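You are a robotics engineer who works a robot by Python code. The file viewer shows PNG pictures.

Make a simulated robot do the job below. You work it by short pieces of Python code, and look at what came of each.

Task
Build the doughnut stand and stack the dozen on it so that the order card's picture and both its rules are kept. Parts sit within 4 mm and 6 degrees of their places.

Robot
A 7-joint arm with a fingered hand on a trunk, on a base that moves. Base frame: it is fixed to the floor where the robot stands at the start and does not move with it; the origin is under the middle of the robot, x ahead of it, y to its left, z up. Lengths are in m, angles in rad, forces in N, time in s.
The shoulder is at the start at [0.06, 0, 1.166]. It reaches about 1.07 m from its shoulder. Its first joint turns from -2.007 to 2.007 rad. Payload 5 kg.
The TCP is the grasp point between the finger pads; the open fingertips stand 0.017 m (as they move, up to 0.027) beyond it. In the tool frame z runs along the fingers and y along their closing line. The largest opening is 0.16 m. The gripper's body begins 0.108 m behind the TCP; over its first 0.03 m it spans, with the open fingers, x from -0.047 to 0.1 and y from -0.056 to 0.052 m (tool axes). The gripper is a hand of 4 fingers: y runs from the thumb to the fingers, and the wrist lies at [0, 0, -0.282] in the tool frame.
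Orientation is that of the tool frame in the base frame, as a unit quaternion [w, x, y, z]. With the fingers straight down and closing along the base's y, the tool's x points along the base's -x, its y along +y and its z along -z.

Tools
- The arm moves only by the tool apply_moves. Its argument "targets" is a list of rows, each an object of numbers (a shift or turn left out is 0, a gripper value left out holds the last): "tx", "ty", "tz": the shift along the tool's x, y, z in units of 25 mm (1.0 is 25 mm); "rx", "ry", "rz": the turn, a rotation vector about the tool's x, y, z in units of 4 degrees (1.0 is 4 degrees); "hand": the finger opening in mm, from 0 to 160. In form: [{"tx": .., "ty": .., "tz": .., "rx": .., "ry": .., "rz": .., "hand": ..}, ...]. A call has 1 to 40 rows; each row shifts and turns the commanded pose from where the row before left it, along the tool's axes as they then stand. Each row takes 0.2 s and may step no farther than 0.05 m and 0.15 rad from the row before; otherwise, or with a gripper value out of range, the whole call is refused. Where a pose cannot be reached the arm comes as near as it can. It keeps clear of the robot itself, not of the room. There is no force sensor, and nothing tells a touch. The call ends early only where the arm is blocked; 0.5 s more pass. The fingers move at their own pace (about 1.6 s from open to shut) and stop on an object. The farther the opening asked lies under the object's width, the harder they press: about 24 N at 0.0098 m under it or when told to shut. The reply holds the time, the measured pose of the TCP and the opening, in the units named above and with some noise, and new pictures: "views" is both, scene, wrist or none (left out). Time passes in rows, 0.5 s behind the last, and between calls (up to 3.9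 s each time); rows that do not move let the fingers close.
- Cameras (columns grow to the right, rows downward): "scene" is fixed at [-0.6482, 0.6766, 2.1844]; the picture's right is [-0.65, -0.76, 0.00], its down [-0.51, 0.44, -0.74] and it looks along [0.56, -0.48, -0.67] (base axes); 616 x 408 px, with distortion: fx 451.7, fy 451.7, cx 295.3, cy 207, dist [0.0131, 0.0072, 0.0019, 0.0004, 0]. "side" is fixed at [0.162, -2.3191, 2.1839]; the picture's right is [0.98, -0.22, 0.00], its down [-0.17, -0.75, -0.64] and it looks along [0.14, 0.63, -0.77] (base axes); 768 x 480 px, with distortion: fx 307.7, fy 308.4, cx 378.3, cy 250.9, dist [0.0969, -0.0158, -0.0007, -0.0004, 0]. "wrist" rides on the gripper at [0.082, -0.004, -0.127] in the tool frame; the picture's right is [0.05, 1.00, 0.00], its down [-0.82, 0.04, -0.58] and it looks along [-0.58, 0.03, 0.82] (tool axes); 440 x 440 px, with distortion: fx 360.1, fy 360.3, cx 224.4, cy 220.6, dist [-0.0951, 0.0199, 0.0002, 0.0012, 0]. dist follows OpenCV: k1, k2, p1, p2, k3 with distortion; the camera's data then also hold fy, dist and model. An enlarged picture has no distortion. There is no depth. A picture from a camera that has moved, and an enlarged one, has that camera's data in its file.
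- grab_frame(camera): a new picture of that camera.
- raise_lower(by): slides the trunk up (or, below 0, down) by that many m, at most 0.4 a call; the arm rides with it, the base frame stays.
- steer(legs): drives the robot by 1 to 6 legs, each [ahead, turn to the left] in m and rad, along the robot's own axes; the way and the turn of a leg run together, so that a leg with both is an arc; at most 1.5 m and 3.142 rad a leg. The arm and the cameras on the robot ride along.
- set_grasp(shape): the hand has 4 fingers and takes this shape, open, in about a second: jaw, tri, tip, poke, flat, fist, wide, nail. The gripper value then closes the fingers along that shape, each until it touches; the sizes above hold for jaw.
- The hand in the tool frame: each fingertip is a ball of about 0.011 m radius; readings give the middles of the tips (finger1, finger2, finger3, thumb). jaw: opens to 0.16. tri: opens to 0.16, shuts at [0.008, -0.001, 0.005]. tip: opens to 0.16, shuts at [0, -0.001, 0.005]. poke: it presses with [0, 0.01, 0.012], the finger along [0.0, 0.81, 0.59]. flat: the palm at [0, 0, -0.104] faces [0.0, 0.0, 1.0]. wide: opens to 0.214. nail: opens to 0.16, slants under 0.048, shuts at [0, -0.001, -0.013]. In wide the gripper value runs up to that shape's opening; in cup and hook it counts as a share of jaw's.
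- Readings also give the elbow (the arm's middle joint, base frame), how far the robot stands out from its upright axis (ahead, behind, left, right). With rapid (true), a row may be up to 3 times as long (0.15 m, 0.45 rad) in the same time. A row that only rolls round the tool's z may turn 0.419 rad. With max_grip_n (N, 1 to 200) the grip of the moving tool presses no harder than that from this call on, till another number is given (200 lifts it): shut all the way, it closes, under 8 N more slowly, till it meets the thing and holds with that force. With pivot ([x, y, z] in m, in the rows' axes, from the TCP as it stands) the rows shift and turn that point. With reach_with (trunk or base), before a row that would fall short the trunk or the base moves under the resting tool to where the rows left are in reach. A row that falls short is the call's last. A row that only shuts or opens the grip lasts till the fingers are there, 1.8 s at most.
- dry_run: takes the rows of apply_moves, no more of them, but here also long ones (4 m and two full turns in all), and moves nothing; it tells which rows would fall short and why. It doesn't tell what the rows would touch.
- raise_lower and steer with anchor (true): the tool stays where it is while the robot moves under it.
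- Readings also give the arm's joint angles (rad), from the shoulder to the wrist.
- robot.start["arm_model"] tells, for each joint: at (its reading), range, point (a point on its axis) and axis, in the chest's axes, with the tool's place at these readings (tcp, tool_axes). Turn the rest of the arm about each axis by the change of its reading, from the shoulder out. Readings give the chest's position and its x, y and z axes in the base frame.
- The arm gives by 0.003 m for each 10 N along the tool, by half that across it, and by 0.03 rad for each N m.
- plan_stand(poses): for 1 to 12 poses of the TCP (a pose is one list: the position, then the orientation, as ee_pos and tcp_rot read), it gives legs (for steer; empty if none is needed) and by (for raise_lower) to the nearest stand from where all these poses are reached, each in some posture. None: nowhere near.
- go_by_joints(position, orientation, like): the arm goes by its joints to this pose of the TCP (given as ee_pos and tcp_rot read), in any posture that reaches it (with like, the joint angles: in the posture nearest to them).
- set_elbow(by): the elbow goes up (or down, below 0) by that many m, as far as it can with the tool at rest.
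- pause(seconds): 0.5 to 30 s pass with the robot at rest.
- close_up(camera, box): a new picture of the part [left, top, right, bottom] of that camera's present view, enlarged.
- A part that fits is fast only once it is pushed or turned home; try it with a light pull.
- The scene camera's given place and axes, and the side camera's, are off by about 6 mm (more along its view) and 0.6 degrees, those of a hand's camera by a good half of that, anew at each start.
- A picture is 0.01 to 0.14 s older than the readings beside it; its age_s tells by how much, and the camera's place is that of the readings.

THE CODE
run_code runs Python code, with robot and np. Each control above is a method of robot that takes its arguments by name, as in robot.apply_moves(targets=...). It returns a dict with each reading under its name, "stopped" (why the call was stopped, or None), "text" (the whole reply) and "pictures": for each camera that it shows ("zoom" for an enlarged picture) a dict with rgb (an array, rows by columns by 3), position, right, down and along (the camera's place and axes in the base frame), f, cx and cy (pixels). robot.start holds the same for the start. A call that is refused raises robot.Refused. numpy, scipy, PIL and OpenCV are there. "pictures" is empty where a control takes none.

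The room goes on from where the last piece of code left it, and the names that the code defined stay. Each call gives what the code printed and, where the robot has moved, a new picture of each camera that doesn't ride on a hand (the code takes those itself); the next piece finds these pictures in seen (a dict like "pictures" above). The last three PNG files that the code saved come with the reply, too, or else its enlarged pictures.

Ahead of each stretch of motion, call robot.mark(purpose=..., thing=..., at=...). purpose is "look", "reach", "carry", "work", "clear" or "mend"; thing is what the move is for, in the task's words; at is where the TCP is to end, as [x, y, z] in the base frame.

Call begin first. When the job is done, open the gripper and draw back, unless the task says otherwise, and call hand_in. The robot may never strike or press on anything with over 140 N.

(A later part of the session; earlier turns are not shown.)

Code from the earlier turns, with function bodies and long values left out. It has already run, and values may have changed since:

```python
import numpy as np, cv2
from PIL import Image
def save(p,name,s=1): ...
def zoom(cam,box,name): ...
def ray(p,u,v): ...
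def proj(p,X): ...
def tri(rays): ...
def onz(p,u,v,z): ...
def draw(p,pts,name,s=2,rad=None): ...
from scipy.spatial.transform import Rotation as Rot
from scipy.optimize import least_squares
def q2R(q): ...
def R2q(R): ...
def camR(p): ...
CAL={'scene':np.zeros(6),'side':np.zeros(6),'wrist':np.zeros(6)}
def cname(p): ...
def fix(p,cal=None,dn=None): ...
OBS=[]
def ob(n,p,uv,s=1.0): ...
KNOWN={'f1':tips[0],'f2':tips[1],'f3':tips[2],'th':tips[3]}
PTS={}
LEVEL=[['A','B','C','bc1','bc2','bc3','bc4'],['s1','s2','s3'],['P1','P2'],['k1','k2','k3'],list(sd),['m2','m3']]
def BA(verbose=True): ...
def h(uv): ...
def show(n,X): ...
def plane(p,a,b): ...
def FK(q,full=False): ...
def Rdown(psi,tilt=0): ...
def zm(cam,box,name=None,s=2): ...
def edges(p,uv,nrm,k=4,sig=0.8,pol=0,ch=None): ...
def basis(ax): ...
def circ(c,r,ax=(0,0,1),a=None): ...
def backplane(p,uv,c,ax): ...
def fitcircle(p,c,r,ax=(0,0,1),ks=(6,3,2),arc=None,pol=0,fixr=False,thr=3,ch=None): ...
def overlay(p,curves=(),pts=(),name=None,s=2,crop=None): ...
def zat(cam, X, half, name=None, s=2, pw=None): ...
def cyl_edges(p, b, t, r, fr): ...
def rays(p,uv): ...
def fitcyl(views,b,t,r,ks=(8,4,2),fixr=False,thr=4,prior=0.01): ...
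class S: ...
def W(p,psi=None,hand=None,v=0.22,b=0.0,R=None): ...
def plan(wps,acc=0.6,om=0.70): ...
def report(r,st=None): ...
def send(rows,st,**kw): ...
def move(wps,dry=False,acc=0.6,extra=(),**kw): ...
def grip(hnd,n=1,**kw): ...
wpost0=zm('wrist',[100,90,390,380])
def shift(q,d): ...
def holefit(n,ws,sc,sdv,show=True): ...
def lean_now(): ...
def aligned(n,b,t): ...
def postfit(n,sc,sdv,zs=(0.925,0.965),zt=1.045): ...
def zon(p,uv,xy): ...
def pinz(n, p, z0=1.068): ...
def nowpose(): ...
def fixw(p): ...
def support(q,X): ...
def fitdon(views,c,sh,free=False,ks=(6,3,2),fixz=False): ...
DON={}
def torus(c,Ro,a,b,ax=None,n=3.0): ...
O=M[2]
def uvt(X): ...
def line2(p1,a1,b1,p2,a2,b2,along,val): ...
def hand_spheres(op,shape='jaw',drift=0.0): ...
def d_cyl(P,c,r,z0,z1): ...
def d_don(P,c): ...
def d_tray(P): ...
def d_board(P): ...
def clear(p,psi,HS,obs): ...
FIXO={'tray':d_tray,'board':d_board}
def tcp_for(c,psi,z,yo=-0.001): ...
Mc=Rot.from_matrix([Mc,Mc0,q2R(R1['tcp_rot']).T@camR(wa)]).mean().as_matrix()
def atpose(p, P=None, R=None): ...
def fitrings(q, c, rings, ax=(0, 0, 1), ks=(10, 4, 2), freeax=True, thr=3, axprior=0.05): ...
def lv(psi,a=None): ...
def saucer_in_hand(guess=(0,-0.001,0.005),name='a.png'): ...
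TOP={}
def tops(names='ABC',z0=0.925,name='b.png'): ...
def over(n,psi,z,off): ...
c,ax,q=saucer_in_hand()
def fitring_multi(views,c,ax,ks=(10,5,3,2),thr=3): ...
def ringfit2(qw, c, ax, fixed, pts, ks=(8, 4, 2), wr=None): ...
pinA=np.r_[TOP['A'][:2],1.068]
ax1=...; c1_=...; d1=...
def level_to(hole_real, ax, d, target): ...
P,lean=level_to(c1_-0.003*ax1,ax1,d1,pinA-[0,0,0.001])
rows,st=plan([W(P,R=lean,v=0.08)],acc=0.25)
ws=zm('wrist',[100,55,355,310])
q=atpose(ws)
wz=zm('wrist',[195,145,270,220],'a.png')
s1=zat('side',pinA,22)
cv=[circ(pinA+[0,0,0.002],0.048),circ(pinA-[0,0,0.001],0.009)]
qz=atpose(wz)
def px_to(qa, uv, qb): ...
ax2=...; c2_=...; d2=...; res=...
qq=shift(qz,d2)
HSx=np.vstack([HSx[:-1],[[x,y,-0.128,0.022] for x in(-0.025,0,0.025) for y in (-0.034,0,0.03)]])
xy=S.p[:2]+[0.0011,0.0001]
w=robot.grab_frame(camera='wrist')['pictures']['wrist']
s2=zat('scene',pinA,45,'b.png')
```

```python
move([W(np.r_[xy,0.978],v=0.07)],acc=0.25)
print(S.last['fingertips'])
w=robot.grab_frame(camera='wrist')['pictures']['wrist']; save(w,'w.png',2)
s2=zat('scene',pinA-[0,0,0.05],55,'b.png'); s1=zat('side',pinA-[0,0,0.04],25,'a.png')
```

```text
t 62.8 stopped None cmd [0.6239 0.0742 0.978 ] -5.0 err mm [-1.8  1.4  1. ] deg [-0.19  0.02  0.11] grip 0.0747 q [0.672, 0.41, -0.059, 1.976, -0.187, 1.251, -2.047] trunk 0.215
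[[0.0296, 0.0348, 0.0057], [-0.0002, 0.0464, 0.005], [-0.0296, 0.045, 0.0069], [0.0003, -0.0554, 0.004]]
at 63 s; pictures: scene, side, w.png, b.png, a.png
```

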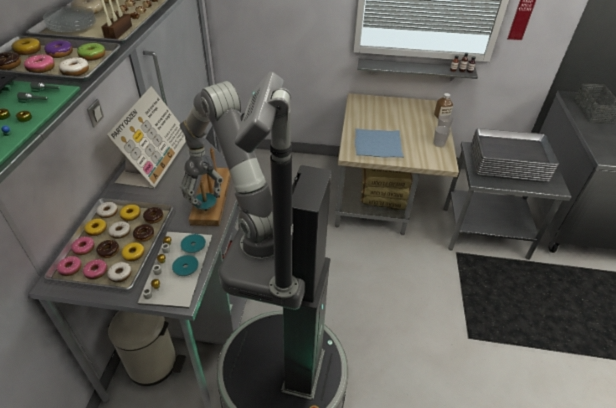

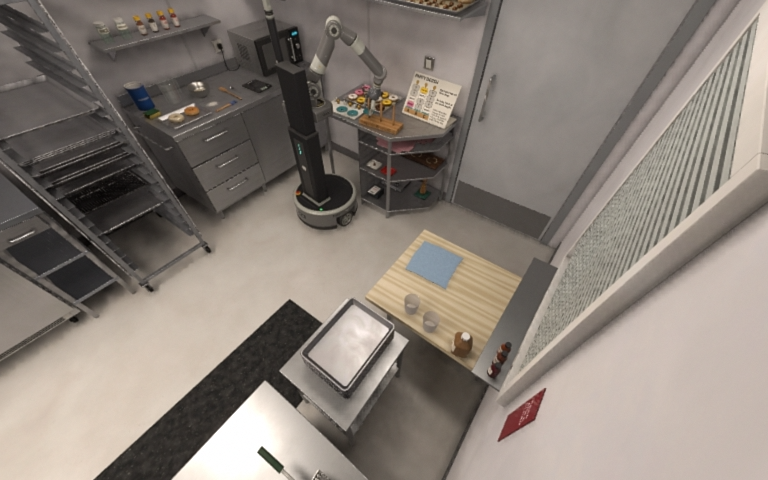

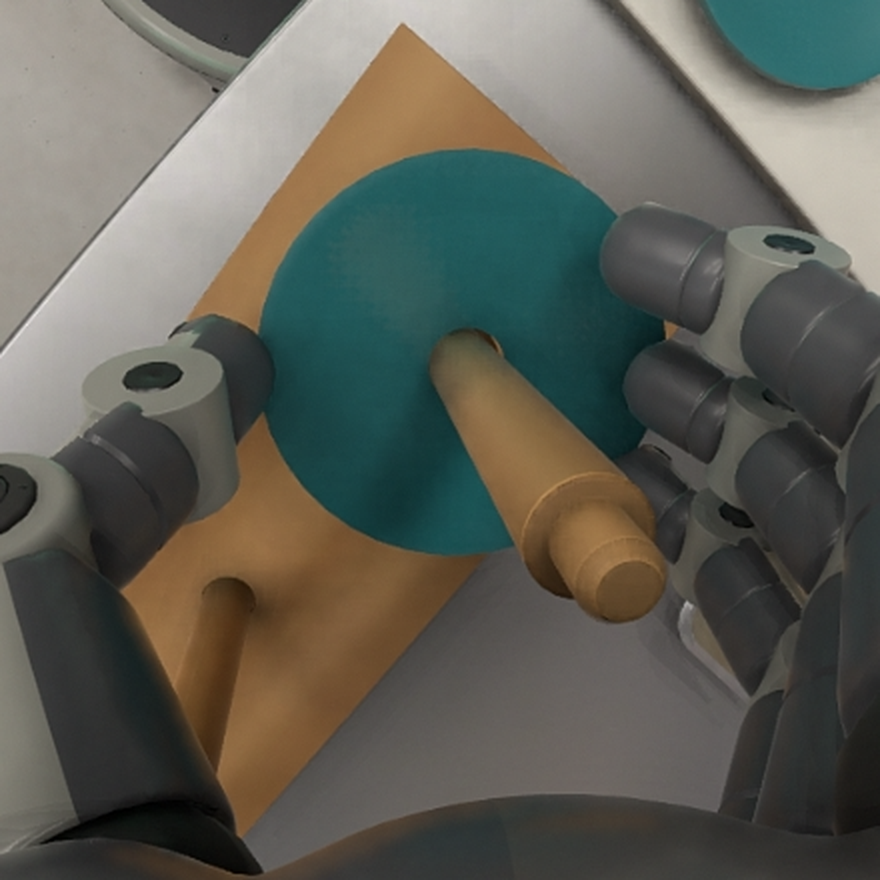

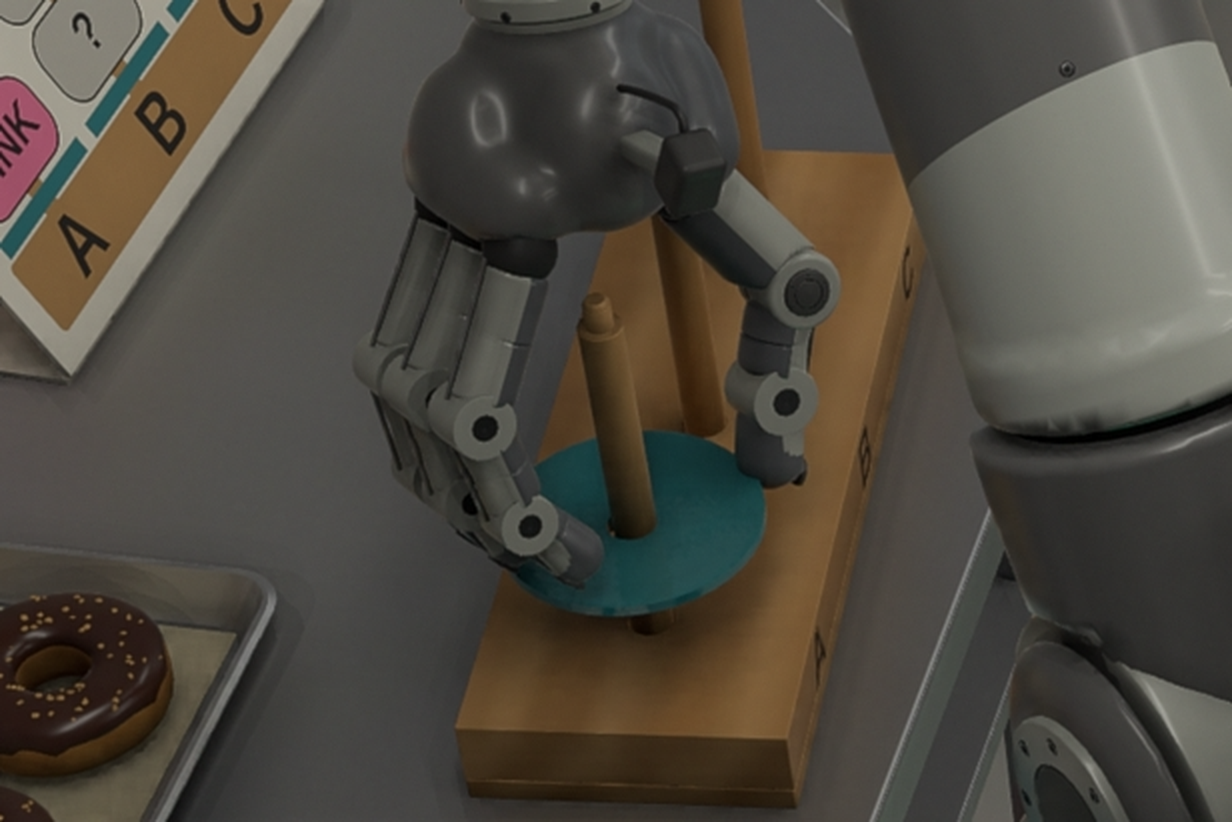

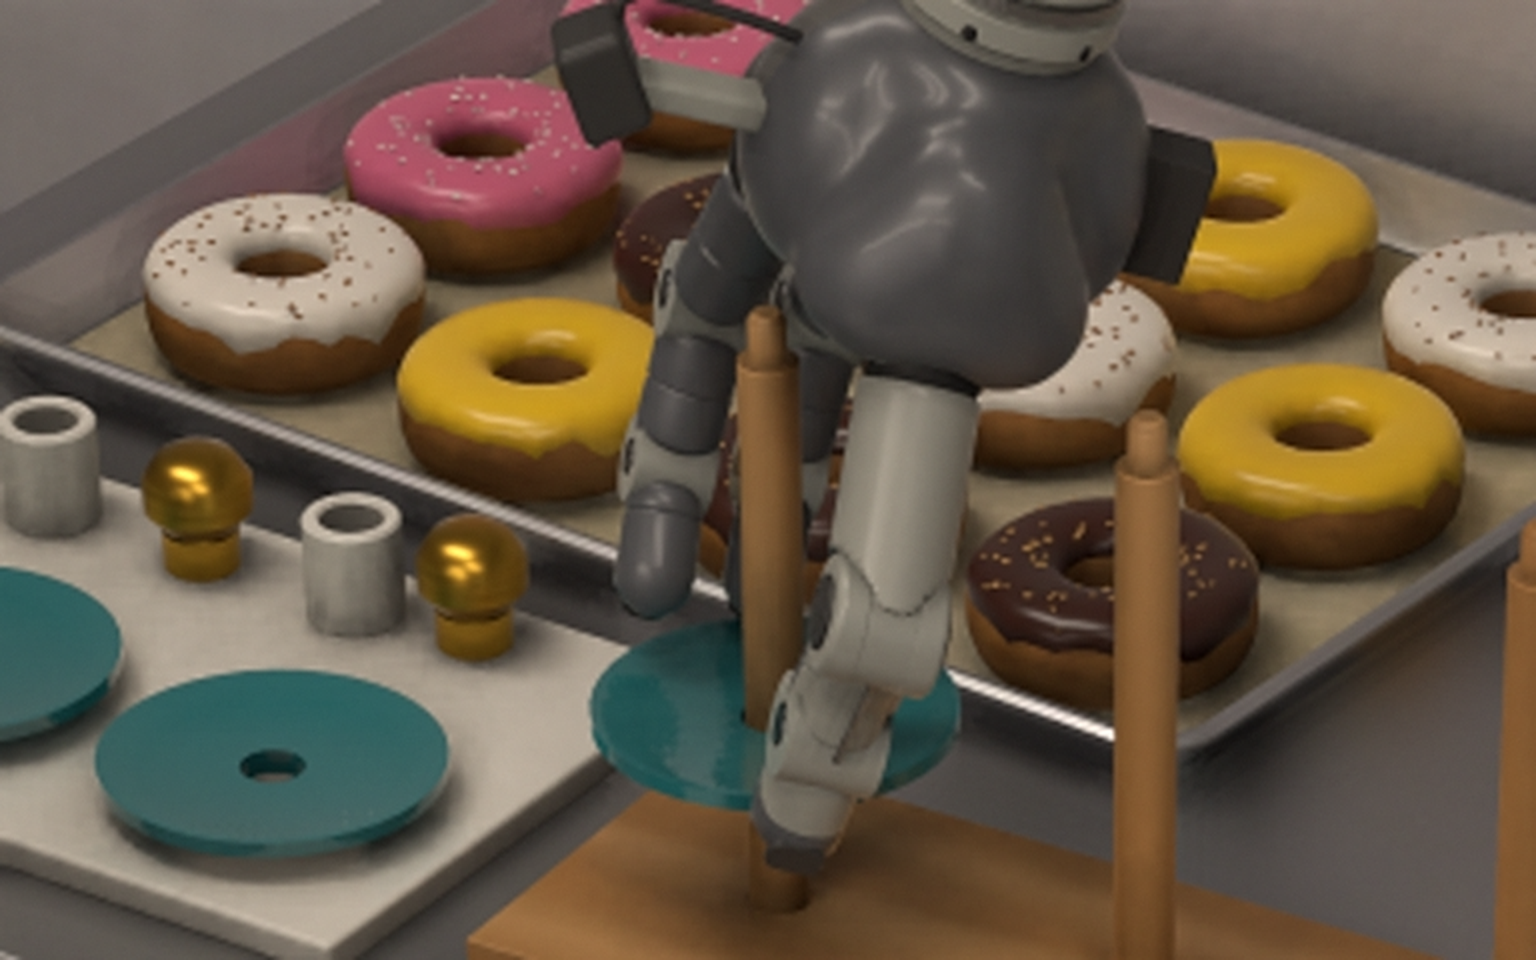

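```python
move([W(np.r_[xy+[0,-0.0012],0.964],v=0.04)],acc=0.25,extra=[112])
print(S.last['fingertips'])
w=robot.grab_frame(camera='wrist')['pictures']['wrist']; save(w,'w.png',2)
s2=zat('scene',pinA-[0,0,0.08],55,'b.png')
# where the pinched post showed in the wrist picture, against the fingertips' readings
qq=atpose(wpost0,np.zeros(3),np.eye(3))
pts=[np.array(v) for v in [(0,-0.0016,0.005),(0.0001,0.0156,0.0062),(0.0002,-0.0189,0.0029)]]
draw(qq,pts,'a.png',2,0.011)
```

```text
t 64.8 stopped None cmd [0.6239 0.073  0.964 ] -5.0 err mm [-2.  -0.3  1.7] deg [-0.09 -0.09 -0.03] grip 0.1113 q [0.675, 0.435, -0.059, 1.984, -0.169, 1.213, -2.042] trunk 0.215
[[0.0298, 0.0658, 0.0056], [-0.0002, 0.0658, 0.0067], [-0.0302, 0.0667, 0.0059], [-0.0002, -0.069, 0.0041]]
at 65 s; pictures: scene, side, w.png, b.png, a.png
```

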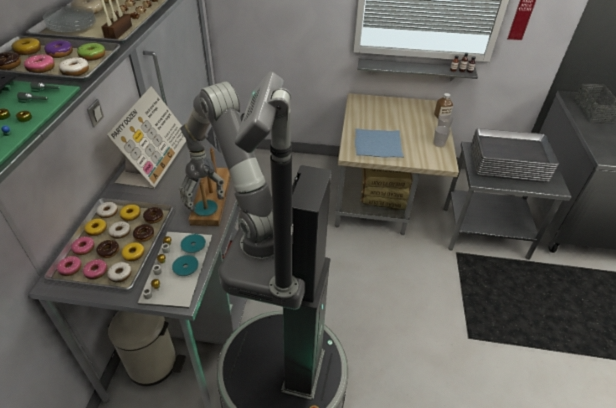

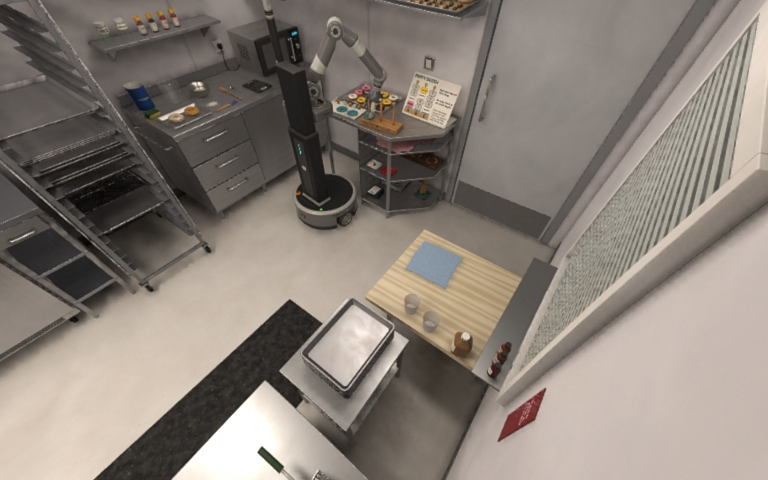

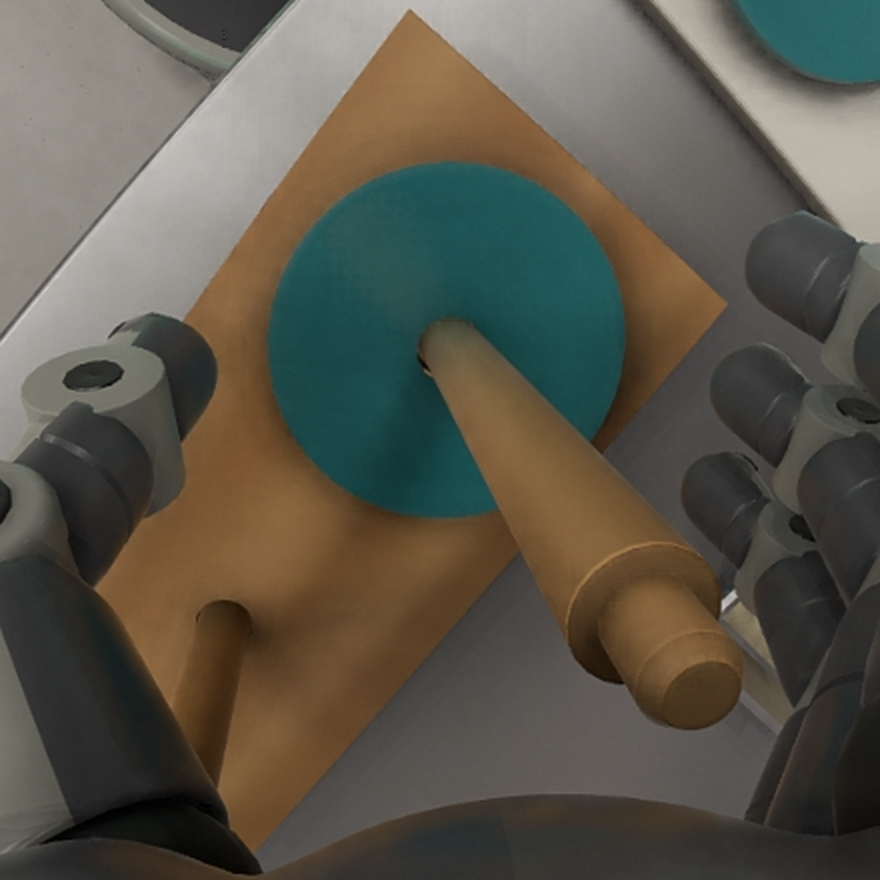

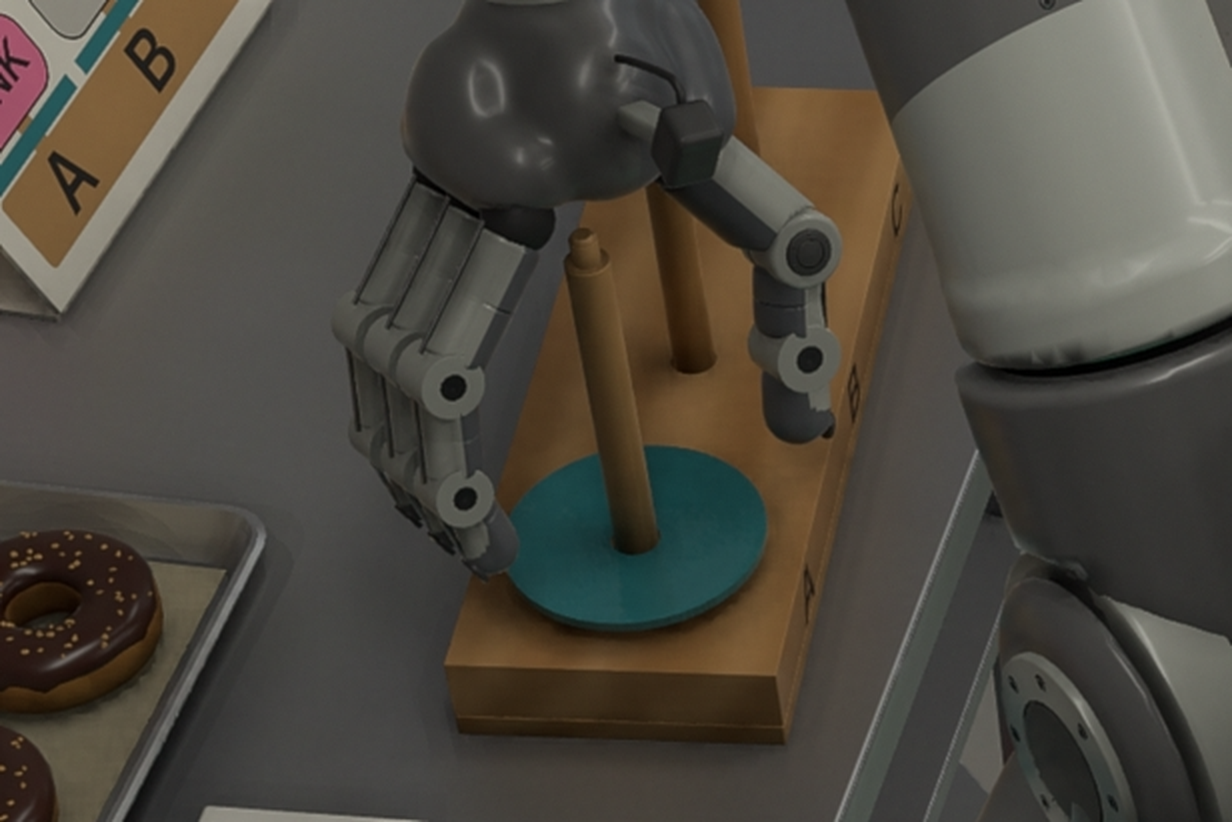

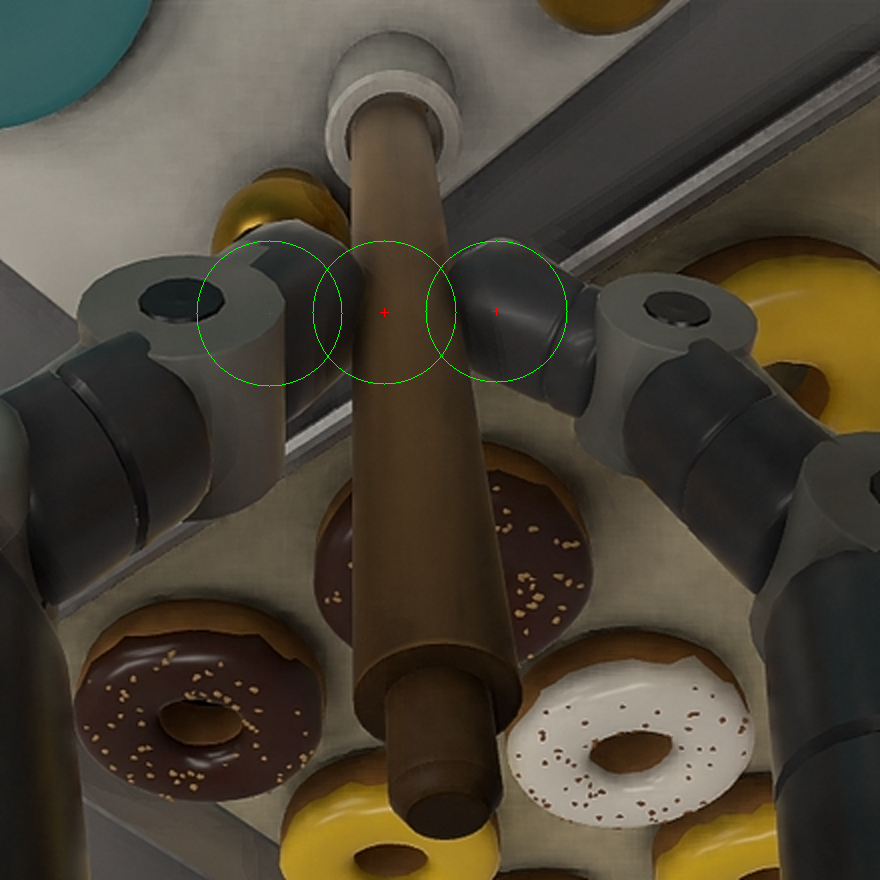

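```python
OFF=np.array([0.002,0.0005,0])
gs=tcp_for(PTS['s2']+[0.0004,0.0002,0],86,0.930,yo=0)
robot.mark(purpose='clear',thing='saucer on post A',at=[xy[0],xy[1],1.10])
rows,st=plan([W(np.r_[xy,1.108],R=[0,0,0],b=0.025),W(np.r_[xy+[-0.075,0.08],1.10],psi=30,b=0.05),W(np.r_[gs[:2],0.98],psi=86,b=0.03),W(gs,v=0.08)],acc=0.5)
print(robot.dry_run(targets=rows)['text'][:40])
robot.mark(purpose='reach',thing='saucer for post B',at=[gs[0],gs[1],0.907])
send(rows,st); print(S.last['fingertips'])
w=robot.grab_frame(camera='wrist')['pictures']['wrist']; save(w,'w.png',2)
ws2=zm('wrist',[100,30,355,285]); wk=zm('wrist',[0,100,260,360],'b.png'); wl=zm('wrist',[0,0,150,150])
q=fix(ws2)
c,ax,E,res=fitrings(q,np.r_[PTS['s2'][:2],0.9025],[(0.048,0,None)],ks=(14,6,3,2),freeax=False); print(c,res,PTS['s2'])
c2,rr,e,res=fitcircle(q,c-[0,0,0.003],0.009,ks=(5,3,2),arc=[(86+90,86+270)],fixr=True); print(c2,rr,res)
c3,rr,e3,res=fitcircle(fix(wl),PTS['s3'],0.009,ks=(14,5,3,2),fixr=True); print(c3,res,PTS['s3'])
Image.fromarray(np.hstack([overlay(q,[],E+[e],s=1.5),overlay(fix(wl),[],[e3],s=1.5)])).save('a.png')
```

```text
every row is in reach
fingertips at the 
t 69.4 stopped None cmd [0.4299 0.2867 0.93  ] 86.0 err mm [-1.3 -0.3  0.8] deg [-0.4   0.26  0.11] grip 0.1115 q [0.103, 0.119, 0.253, 2.559, -0.209, 0.552, -2.395] trunk 0.215
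[[0.0298, 0.0658, 0.0056], [-0.0002, 0.0658, 0.0067], [-0.0302, 0.0667, 0.0059], [-0.0002, -0.069, 0.0041]]
[0.429  0.285  0.9069] 0.05944755959324999 [0.4275 0.286  0.8995]
[0.4288 0.2856 0.9039] 0.009 0.2715563976116579
[0.5034 0.206  0.8992] 0.123833428330909 [0.5056 0.2076 0.8992]
at 69 s; pictures: scene, side, w.png, b.png, a.png
```

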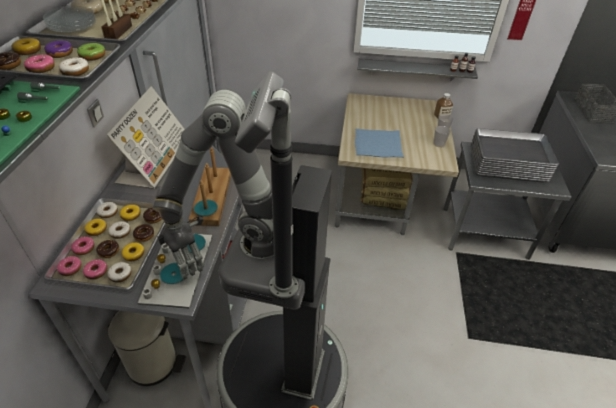

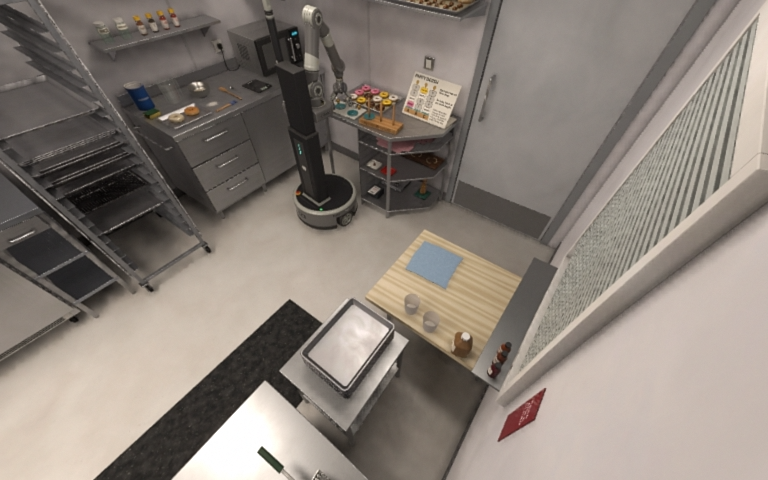

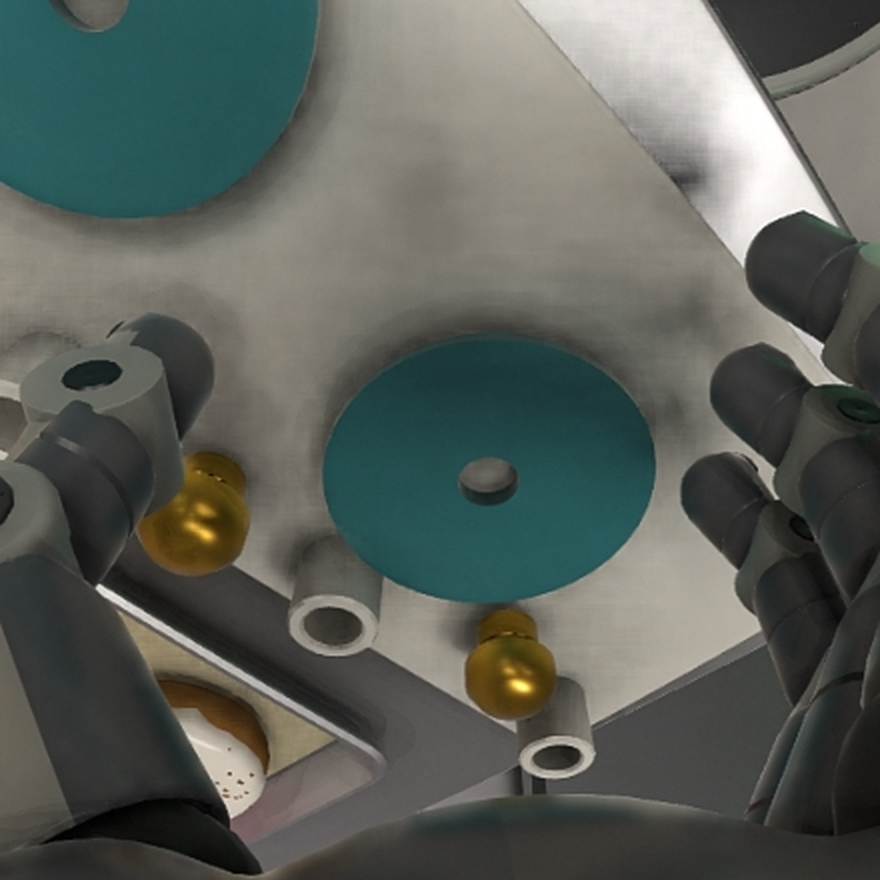

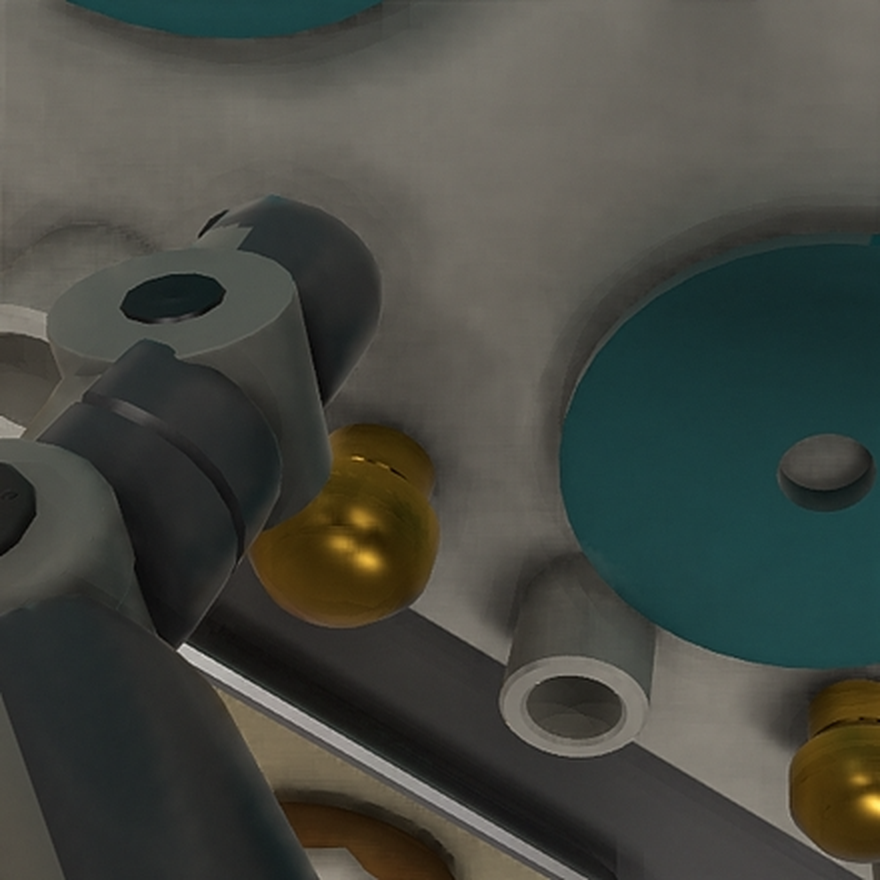

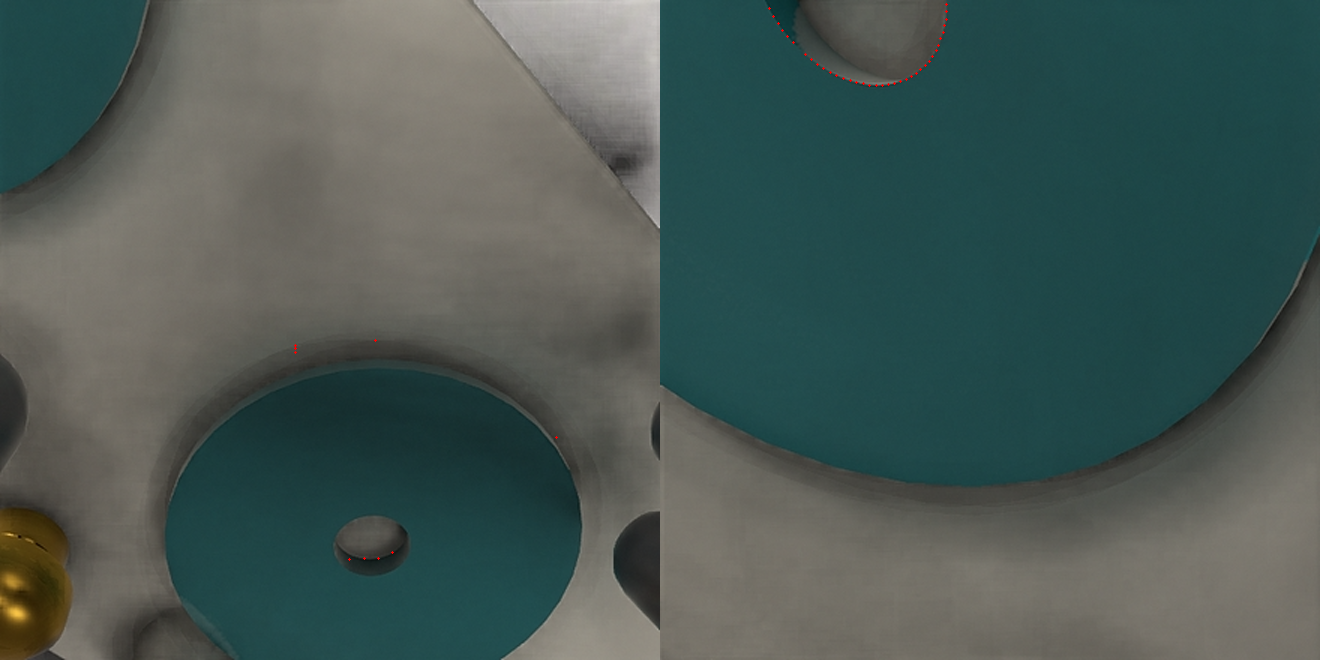

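```python
s2=zat('scene',PTS['s2']+[0,0.03,0.03],62,'a.png'); s1=zat('side',PTS['s2']+[0,0.03,0.03],30,'b.png')
ws2=zm('wrist',[130,130,370,400]); q=fix(ws2); print(S.last['text'])
c0=onz(fix(zm('wrist',[100,30,355,285])),371/1.5,545/1.5,0.8995); print(c0)
c,ax,E,res=fitrings(q,c0+[0,0,0.003],[(0.048,0,None),(0.009,-0.003,None)],ks=(14,6,3,2)); print(c,np.degrees(ax[:2]),res)
overlay(q,[circ(PTS[k],0.015) for k in ('k1','k2')]+[circ(np.r_[PTS[k][:2],0.919],0.0137) for k in ('P1','P2')],E,'c.png')
print([np.round(s[0],3) for s in st])
```

```text
time_s: 69.4
ee_pos: [0.4286, 0.2864, 0.9308]
tcp_rot: [-0.004, -0.683, 0.731, -0.001]
grip_width: 0.1115
shape: jaw
fingertips: [[0.0298, 0.0658, 0.0056], [-0.0002, 0.0658, 0.0067], [-0.0302, 0.0667, 0.0059], [-0.0002, -0.069, 0.0041]]
joint angles: [0.103, 0.119, 0.253, 2.559, -0.209, 0.552, -2.395]
elbow: [0.2801, 0.1347, 1.5454]
joints allow a turn about the tool's z of: [0.0, 0.0]
trunk travel left (down, up): [-0.775, 0.215]
robot x, y, heading: [0.1643, 0.0518, 0.61]
stands out: [0.437, 0.302, 0.345, 0.345]
chest position: [0.1645, 0.0513, 1.1659]
chest axes: [[0.8196, 0.573, 0.0], [-0.573, 0.8196, 0.0], [0.0, 0.0, 1.0]]
[0.4213 0.3349 0.8995]
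[0.4212 0.336  0.9014] [-0.0523 -0.0783] 0.1715792808196353
[array([0.624, 0.073, 0.974]), array([0.624, 0.073, 1.002]), array([0.624, 0.074, 1.044]), array([0.624, 0.074, 1.086]), array([0.614, 0.085, 1.106]), array([0.599, 0.101, 1.105]), array([0.583, 0.117, 1.104]), array([0.568, 0.134, 1.101]), array([0.553, 0.151, 1.095]), array([0.537, 0.167, 1.086]), array([0.522, 0.184, 1.073]), array([0.506, 0.201, 1.057]), array([0.491, 0.219, 1.042]), array([0.476, 0.236, 1.026]), array([0.46 , 0.253, 1.011]), array([0.445, 0.27 , 0.995]), array([0.433, 0.283, 0.975]), array([0.43 , 0.287, 0.955]), array([0.43 , 0.287, 0.94 ]), array([0.43 , 0.287, 0.93 ])]
at 69 s; pictures: a.png, b.png, c.png
```

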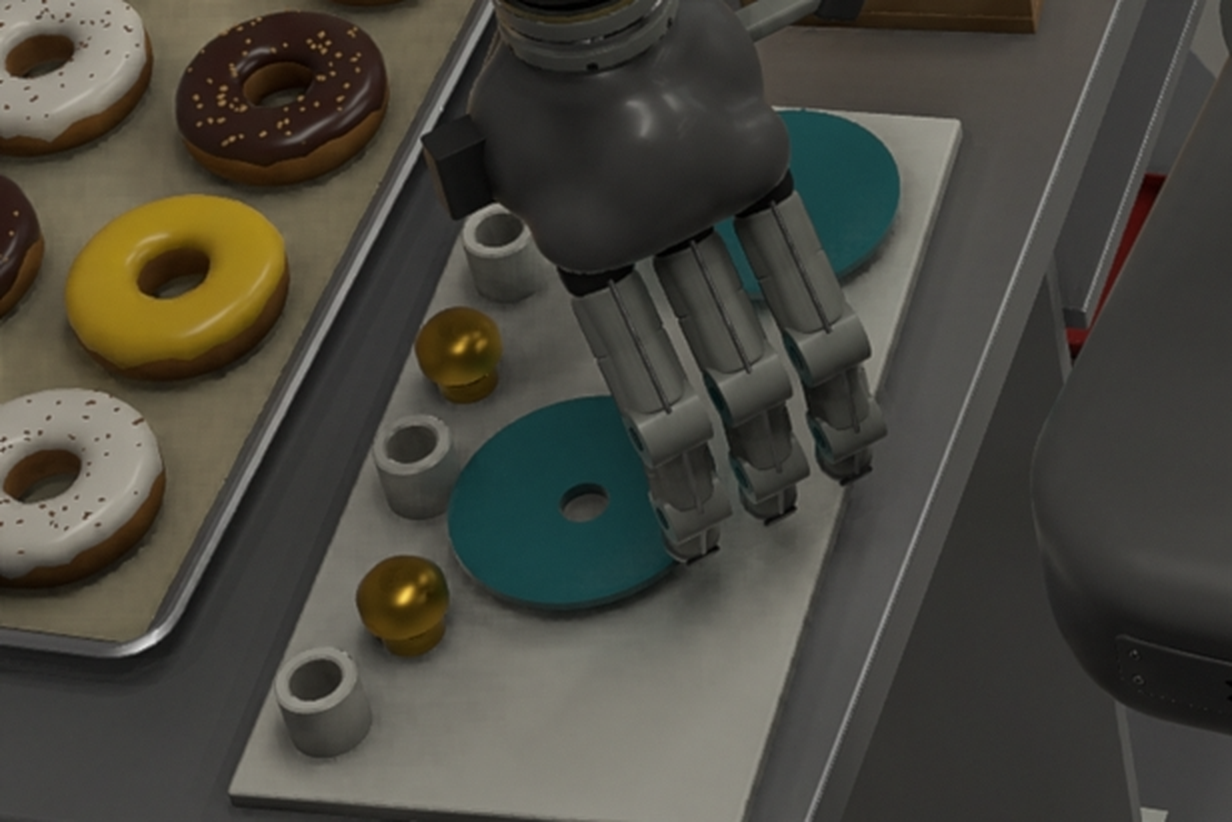

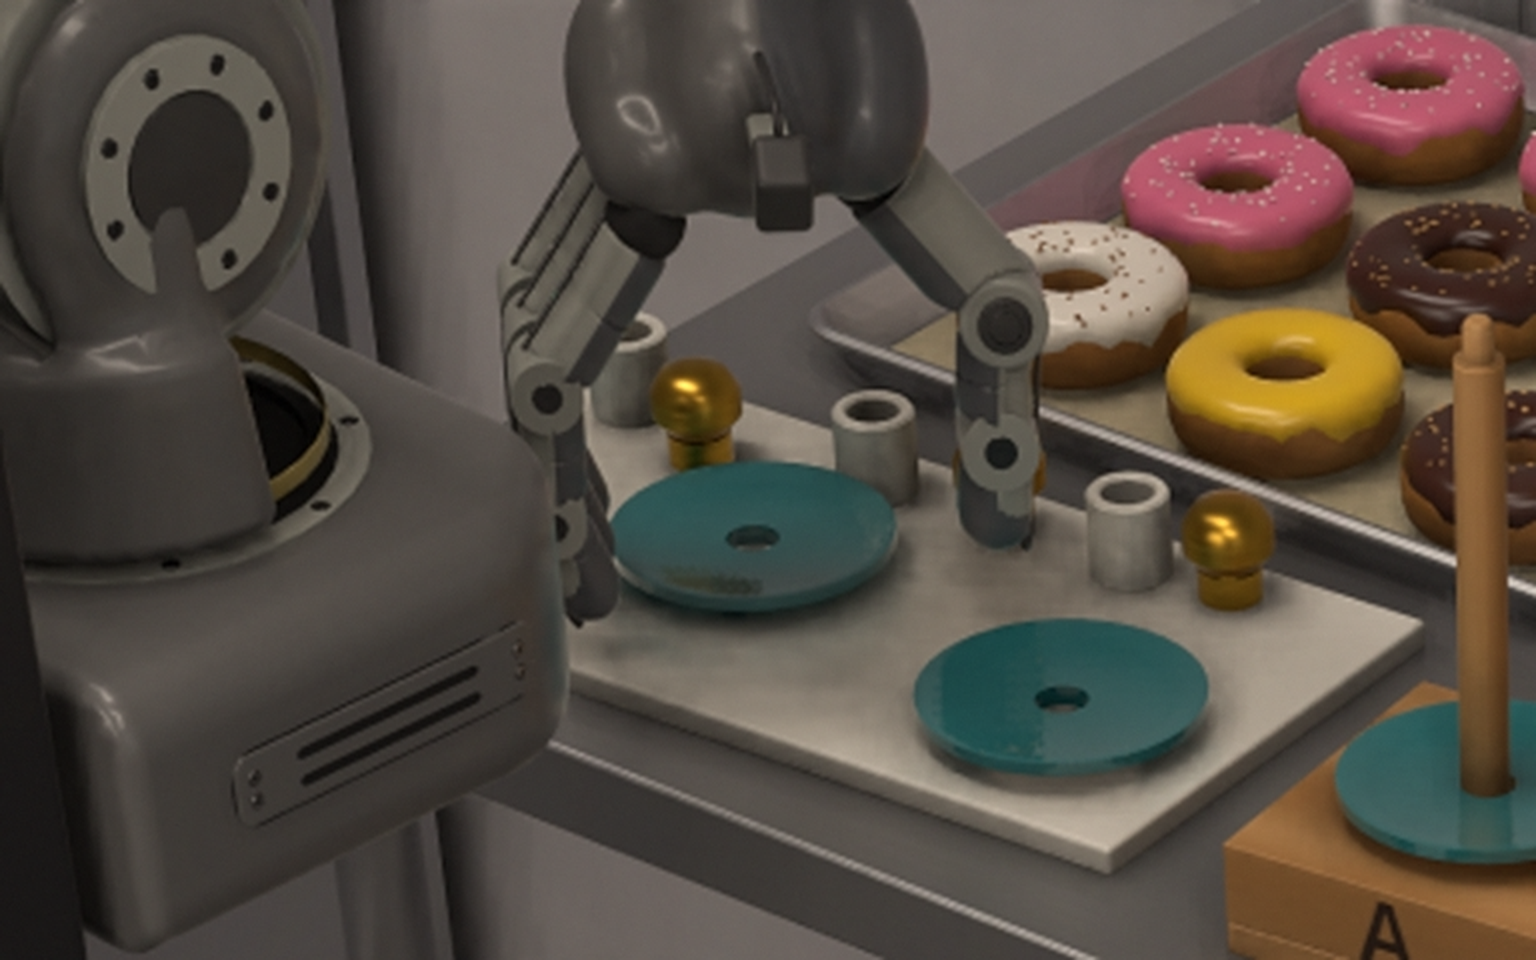

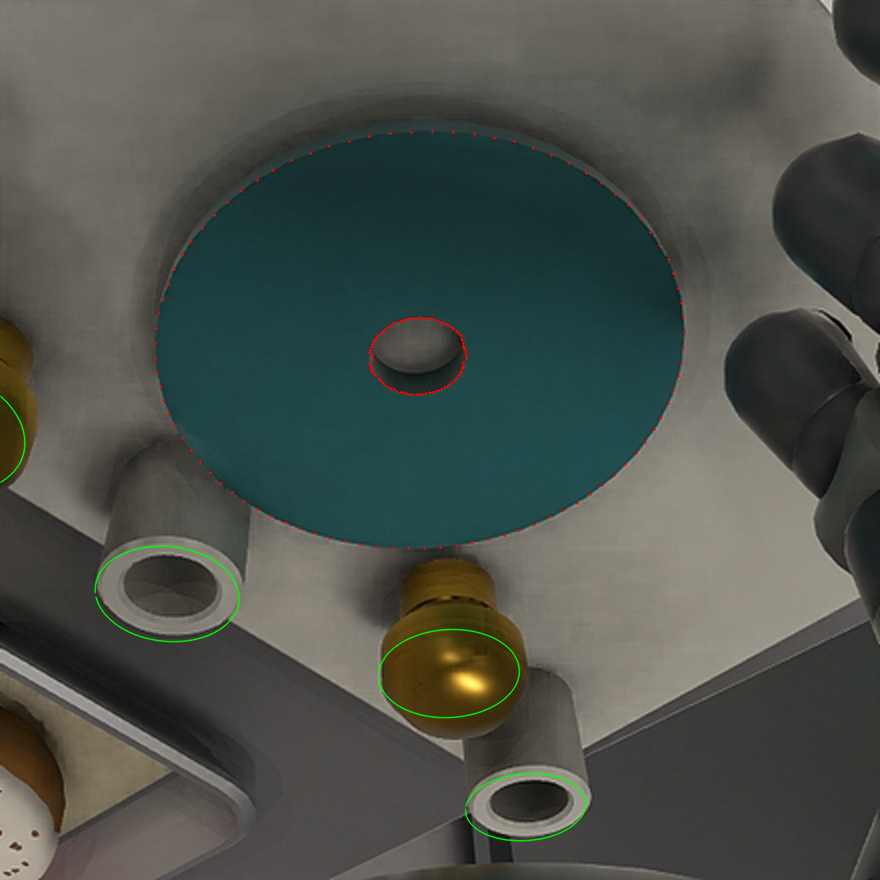

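```python
PTS['s2b']=c-[0,0,0.0025]
ob('s2b',ws2,proj(q,c-0.003*ax),0.5)
for p_ in (s2,s1):
    qq=fix(p_); cc,rr,e,res=fitcircle(qq,PTS['s2b'],0.009,ks=(6,3,2),fixr=True); print(cc,res); ob('s2b',p_,proj(qq,cc),0.7)
ob('s3',wl,proj(fix(wl),c3),1.5)
for n,k in (('u1','P1'),('u2','P2'),('u3','P3')):
    PTS[n]=np.r_[PTS[k][:2],0.92]
for n,uvw,uvs,uvd in (('u1',(528,801),(316,683),None),('u2',(170,585),(412,446),(872,410)),('u3',None,(496,235),(1128,492))):
    if uvw: ob(n,ws2,h(uvw),1)
    ob(n,s2,h(uvs),1)
    if uvd: ob(n,s1,h(uvd),1)
LEVEL.append(['u1','u2','u3']); LEVEL[1].append('s2b')
# the pinched post passes through the middle of the grip: tool-frame constraint for the wrist camera
import inspect
TOOLOBS=[(wpost0,np.array([0,-0.0006,0.005]),408/2-.25)]
def BA(verbose=True):
    names=sorted({o[0] for o in OBS if o[0] not in KNOWN}); shots=[]
    for o in OBS:
        if cname(o[1])=='wrist':
            key=tuple(o[1]['position'])
            if key not in shots: shots.append(key)
    x0=np.concatenate([CAL['scene'],CAL['side'],CAL['wrist']]+[PTS[n] for n in names]+[np.zeros(6*len(shots))])
    def unpack(x):
        cal={'scene':x[:6],'side':x[6:12],'wrist':x[12:18]}
        P=dict(KNOWN); P.update({n:x[18+3*i:21+3*i] for i,n in enumerate(names)})
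        return cal,P,x[18+3*len(names):].reshape(-1,6)
    def res(x):
        cal,P,dn=unpack(x); r=[]; cache={}
        for n,p,uv,s in OBS:
            if id(p) not in cache: cache[id(p)]=fix(p,cal,dn[shots.index(tuple(p['position']))] if cname(p)=='wrist' else None)
            r+=list((proj(cache[id(p)],P[n])-uv)/s)
        for p,X,u in TOOLOBS:
            qq=dict(p); qq.update(position=np.array([0.082,-0.004,-0.127]),right=Mc[:,0],down=Mc[:,1],along=Mc[:,2]); r.append((proj(fix(qq,cal),X)[0]-u)/2.5)
        for k,f in [('scene',1),('side',1),('wrist',0.55)]: r+=list(cal[k]/(f*np.array([.004,.004,.008,.007,.007,.007])))
        r+=list((dn/np.array([.001]*3+[.002]*3)).ravel())
        for g in LEVEL:
            z=np.array([P[n][2] for n in g]); r+=list((z-z.mean())/(0.0003 if 'A' in g else 0.0007))
        return np.array(r)
    so=least_squares(res,x0,x_scale=0.001,loss='soft_l1',f_scale=2)
    cal,P,dn=unpack(so.x); old={n:PTS[n].copy() for n in names}; CAL.update(cal); PTS.update({n:P[n] for n in names})
    if verbose:
        print('cost',so.cost,cal)
        for n in names: print(n,P[n],np.round((P[n]-old[n])*1e3,1))
        r=res(so.x)[:2*len(OBS)].reshape(-1,2); print([(o[0],cname(o[1]),np.round(e,1)) for o,e in zip(OBS,r) if np.abs(e).max()>1.8]); print(dn)
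    return dn,shots
dn,shots=BA()
def hand_spheres(op,shape='jaw',drift=0.0):
    out=[]; y=op/2+0.011
    def chain(x,P,sg,rs):
        P=[np.array(v) for v in P]
        for a,b,r0,r1 in zip(P[:-1],P[1:],rs[:-1],rs[1:]):
            for t in np.linspace(0,1,5): v=a+(b-a)*t; out.append([x,sg*v[0],v[1],r0+(r1-r0)*t])
    I=lambda vs:np.interp(op,[0.016,0.08,0.112,0.16],vs)
    act=((y,0.0062),(I([.04,.066,.075,.089]),I([-.006,-.014,-.018,-.02])),(I([.062,.073,.078,.078]),I([-.045,-.052,-.055,-.058])),(0.04,-0.104))
    for x in (-0.03,0,0.03):
        if shape=='jaw' or x==0: chain(x,act,1,(.011,.013,.014,.014))
        else: chain(x,((0.122-0.028*drift,-0.0125+0.018*drift),(0.108-0.018*drift,-0.035+0.014*drift),(0.08-0.008*drift,-0.067+0.008*drift),(0.04,-0.104)),1,(.011,.013,.014,.014))
    chain(0,((y+0.002,0.004),(I([.033,.058,.069,.085]),I([-.016,-.021,-.022,-.022])),(I([.056,.065,.068,.072]),-0.06),(0.035,-0.104)),-1,(.013,.015,.016,.015))
    for x in (0.06,0.085): out.append([x,0,-0.132,0.02])
    out.append([0,0,-0.16,0.056])
    return np.array(out)
HS=hand_spheres(0.110)
obs=dict(FIXO); obs['s3']=lambda P:d_cyl(P,PTS['s3'],0.048,0.89,0.903)
print([(psi,round(clear(np.r_[PTS['s2b'][:2],0.907],psi,HS,obs)[0]*1e3),clear(np.r_[PTS['s2b'][:2],0.907],psi,HS,obs)[1]) for psi in range(20,101,5)])
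```

```text
[0.4233 0.3377 0.8989] 0.20486684003154657
[0.4222 0.3373 0.8989] 0.2590306951498291
cost 23.94697374751854 {'scene': array([ 0.0003, -0.0017, -0.0009, -0.0063, -0.0022, -0.0091]), 'side': array([ 0.0015, -0.0012, -0.0048, -0.0068,  0.0019, -0.0016]), 'wrist': array([-0.0044,  0.0036, -0.0049, -0.0017, -0.0014,  0.0041])}
A [0.6195 0.0743 0.9169] [ 0.3 -1.1 -0.2]
B [ 0.7006 -0.0001  0.917 ] [ 0.4 -1.  -0.2]
C [ 0.7815 -0.0745  0.9171] [ 0.4 -1.  -0.2]
P1 [0.3969 0.4504 1.0689] [ 0.3 -1.1 -0.5]
P2 [0.47   0.3756 1.069 ] [ 0.2 -1.1 -0.4]
P3 [0.5442 0.3007 1.0689] [ 0.4 -1.2 -0.3]
bc1 [0.6161 0.1583 0.917 ] [ 0.3 -1.2 -0.2]
bc2 [0.5348 0.0711 0.917 ] [ 0.3 -1.1 -0.2]
bc3 [ 0.7848 -0.1586  0.917 ] [ 0.4 -1.  -0.2]
bc4 [ 0.8655 -0.07    0.917 ] [ 0.3 -1.  -0.2]
cardBL [0.9179 0.16   0.8858] [ 0.2 -1.  -0.4]
k1 [0.4149 0.4103 0.912 ] [ 0.3 -1.3 -0.3]
k2 [0.5072 0.3389 0.912 ] [ 0.1 -1.2 -0.3]
k3 [0.5735 0.2774 0.9124] [ 0.3 -1.2 -0.5]
m1 [0.3956 0.4906 0.89  ] [ 0.1 -1.3 -0.3]
m2 [0.2691 0.3644 0.89  ] [ 0.4 -1.3 -0.3]
m3 [0.5067 0.1243 0.8899] [ 0.3 -1.2 -0.1]
m4 [0.6336 0.2495 0.8902] [ 0.3 -1.1 -0.4]
s1 [0.3509 0.3632 0.899 ] [ 0.5 -1.4 -0.6]
s2 [0.4279 0.2846 0.899 ] [ 0.4 -1.4 -0.5]
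s2b [0.4229 0.3363 0.8987] [ 1.7  0.2 -0.2]
s3 [0.5058 0.2064 0.8988] [ 0.2 -1.3 -0.4]
u1 [0.397  0.4514 0.9175] [ 0.4 -0.1 -2.5]
u2 [0.4708 0.3761 0.9176] [ 1.  -0.5 -2.4]
u3 [0.5448 0.3028 0.9172] [ 0.9  0.9 -2.8]
[]
[[ 0.0004  0.0004  0.0004  0.001  -0.0008 -0.0001]
 [ 0.     -0.0002  0.0004 -0.0001  0.0001 -0.0013]
 [-0.0005 -0.0001 -0.0004 -0.0003  0.0005 -0.0002]
 [-0.0001 -0.0003  0.0001 -0.0003  0.     -0.0001]
 [ 0.0002  0.0007 -0.0002  0.0007 -0.0001  0.0002]
 [ 0.0003  0.0006 -0.0001  0.0005 -0.0003  0.0002]
 [ 0.0001  0.0001  0.0005 -0.0002 -0.0004  0.0008]]
[(20, -15, 'k1'), (25, -21, 'k1'), (30, -26, 'k1'), (35, -20, 'k1'), (40, -14, 'k1'), (45, -7, 'k1'), (50, -1, 'k1'), (55, 5, 'k1'), (60, 11, 'k1'), (65, 9, 'k2'), (70, 3, 'k2'), (75, -2, 'k2'), (80, -7, 'k2'), (85, -11, 'k2'), (90, -13, 'k2'), (95, -13, 'k2'), (100, -10, 'k2')]
at 69 s; pictures: none, as the robot has not moved
```

```python
dW=np.array([0.0003,-0.0012,-0.0003])
for k in DON: DON[k]=DON[k]+dW
for k in TOP: TOP[k]=TOP[k]+dW
O=O+dW[:2]
def pathclear(st,obs,shape='jaw',n=3):
    out=[];prev=(S.p,S.R,S.psi,S.h)
    for s in st:
        for f in np.linspace(0,1,n+1)[1:]:
            p=prev[0]+(s[0]-prev[0])*f; R=Rot.from_rotvec(Rot.from_matrix(s[1]@prev[1].T).as_rotvec()*f).as_matrix()@prev[1]; HS=hand_spheres(max(s[3],prev[3],20)/1000,shape)
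            P=p+HS[:,:3]@R.T; out.append(min((float((g(P)-HS[:,3]).min()),k) for k,g in obs.items()))
        prev=s
    return min(out)
OFF=np.array([0.002,0.001,0])
gs=tcp_for(PTS['s2b'],62,0.9062,yo=0)
wps=[W(np.r_[gs[:2],0.932],psi=62,hand=109,v=0.12,b=0.01),W(gs,v=0.05)]
rows,st=plan(wps,0.4); print(pathclear(st,obs))
robot.mark(purpose='reach',thing='saucer for post B',at=list(gs))
move(wps,acc=0.4); print(S.last['fingertips'])
def saucer_in_hand(guess=(0,0,0.005),name='a.png',ax=(0,0,1)):
    ws=zm('wrist',[100,55,355,310]); q=atpose(ws)
    c,ax,E,res=fitring_multi([(q,[(0.048,0,None)])],S.p+S.R@np.array(guess),ax,ks=(20,10))
    c,ax,E,res=fitring_multi([(q,[(0.048,0,None),(0.009,-0.003,[(S.psi+90,S.psi+270)])])],c,ax,ks=(8,4,2))
    print('saucer',c,'tilt deg',np.degrees(ax[:2]),round(res,2),'tool',S.R.T@(c-S.p)); overlay(q,[circ(c,0.048,ax),circ(c-0.003*ax,0.009,ax)],[e[4] for e in E],name); return c,ax,q
c,ax,q=saucer_in_hand()
w=robot.grab_frame(camera='wrist')['pictures']['wrist']; save(w,'w.png',2)
```

```text
(0.010328365832572704, 'k2')
t 71.7 stopped None cmd [0.4249 0.3373 0.9062] 62.0 err mm [-2.8 -0.5  1.7] deg [0.12 0.47 0.01] grip 0.1088 q [0.0, 0.251, 0.272, 2.48, -0.267, 0.496, -1.777] trunk 0.215
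[[0.0302, 0.0656, 0.006], [-0.0002, 0.066, 0.0059], [-0.0303, 0.0656, 0.0061], [-0.0007, -0.0671, 0.0039]]
saucer [0.4242 0.3368 0.8999] tilt deg [-0.4483  0.2113] 0.17 tool [0.0007 0.0004 0.0063]
at 72 s; pictures: scene, side, a.png, w.png
```

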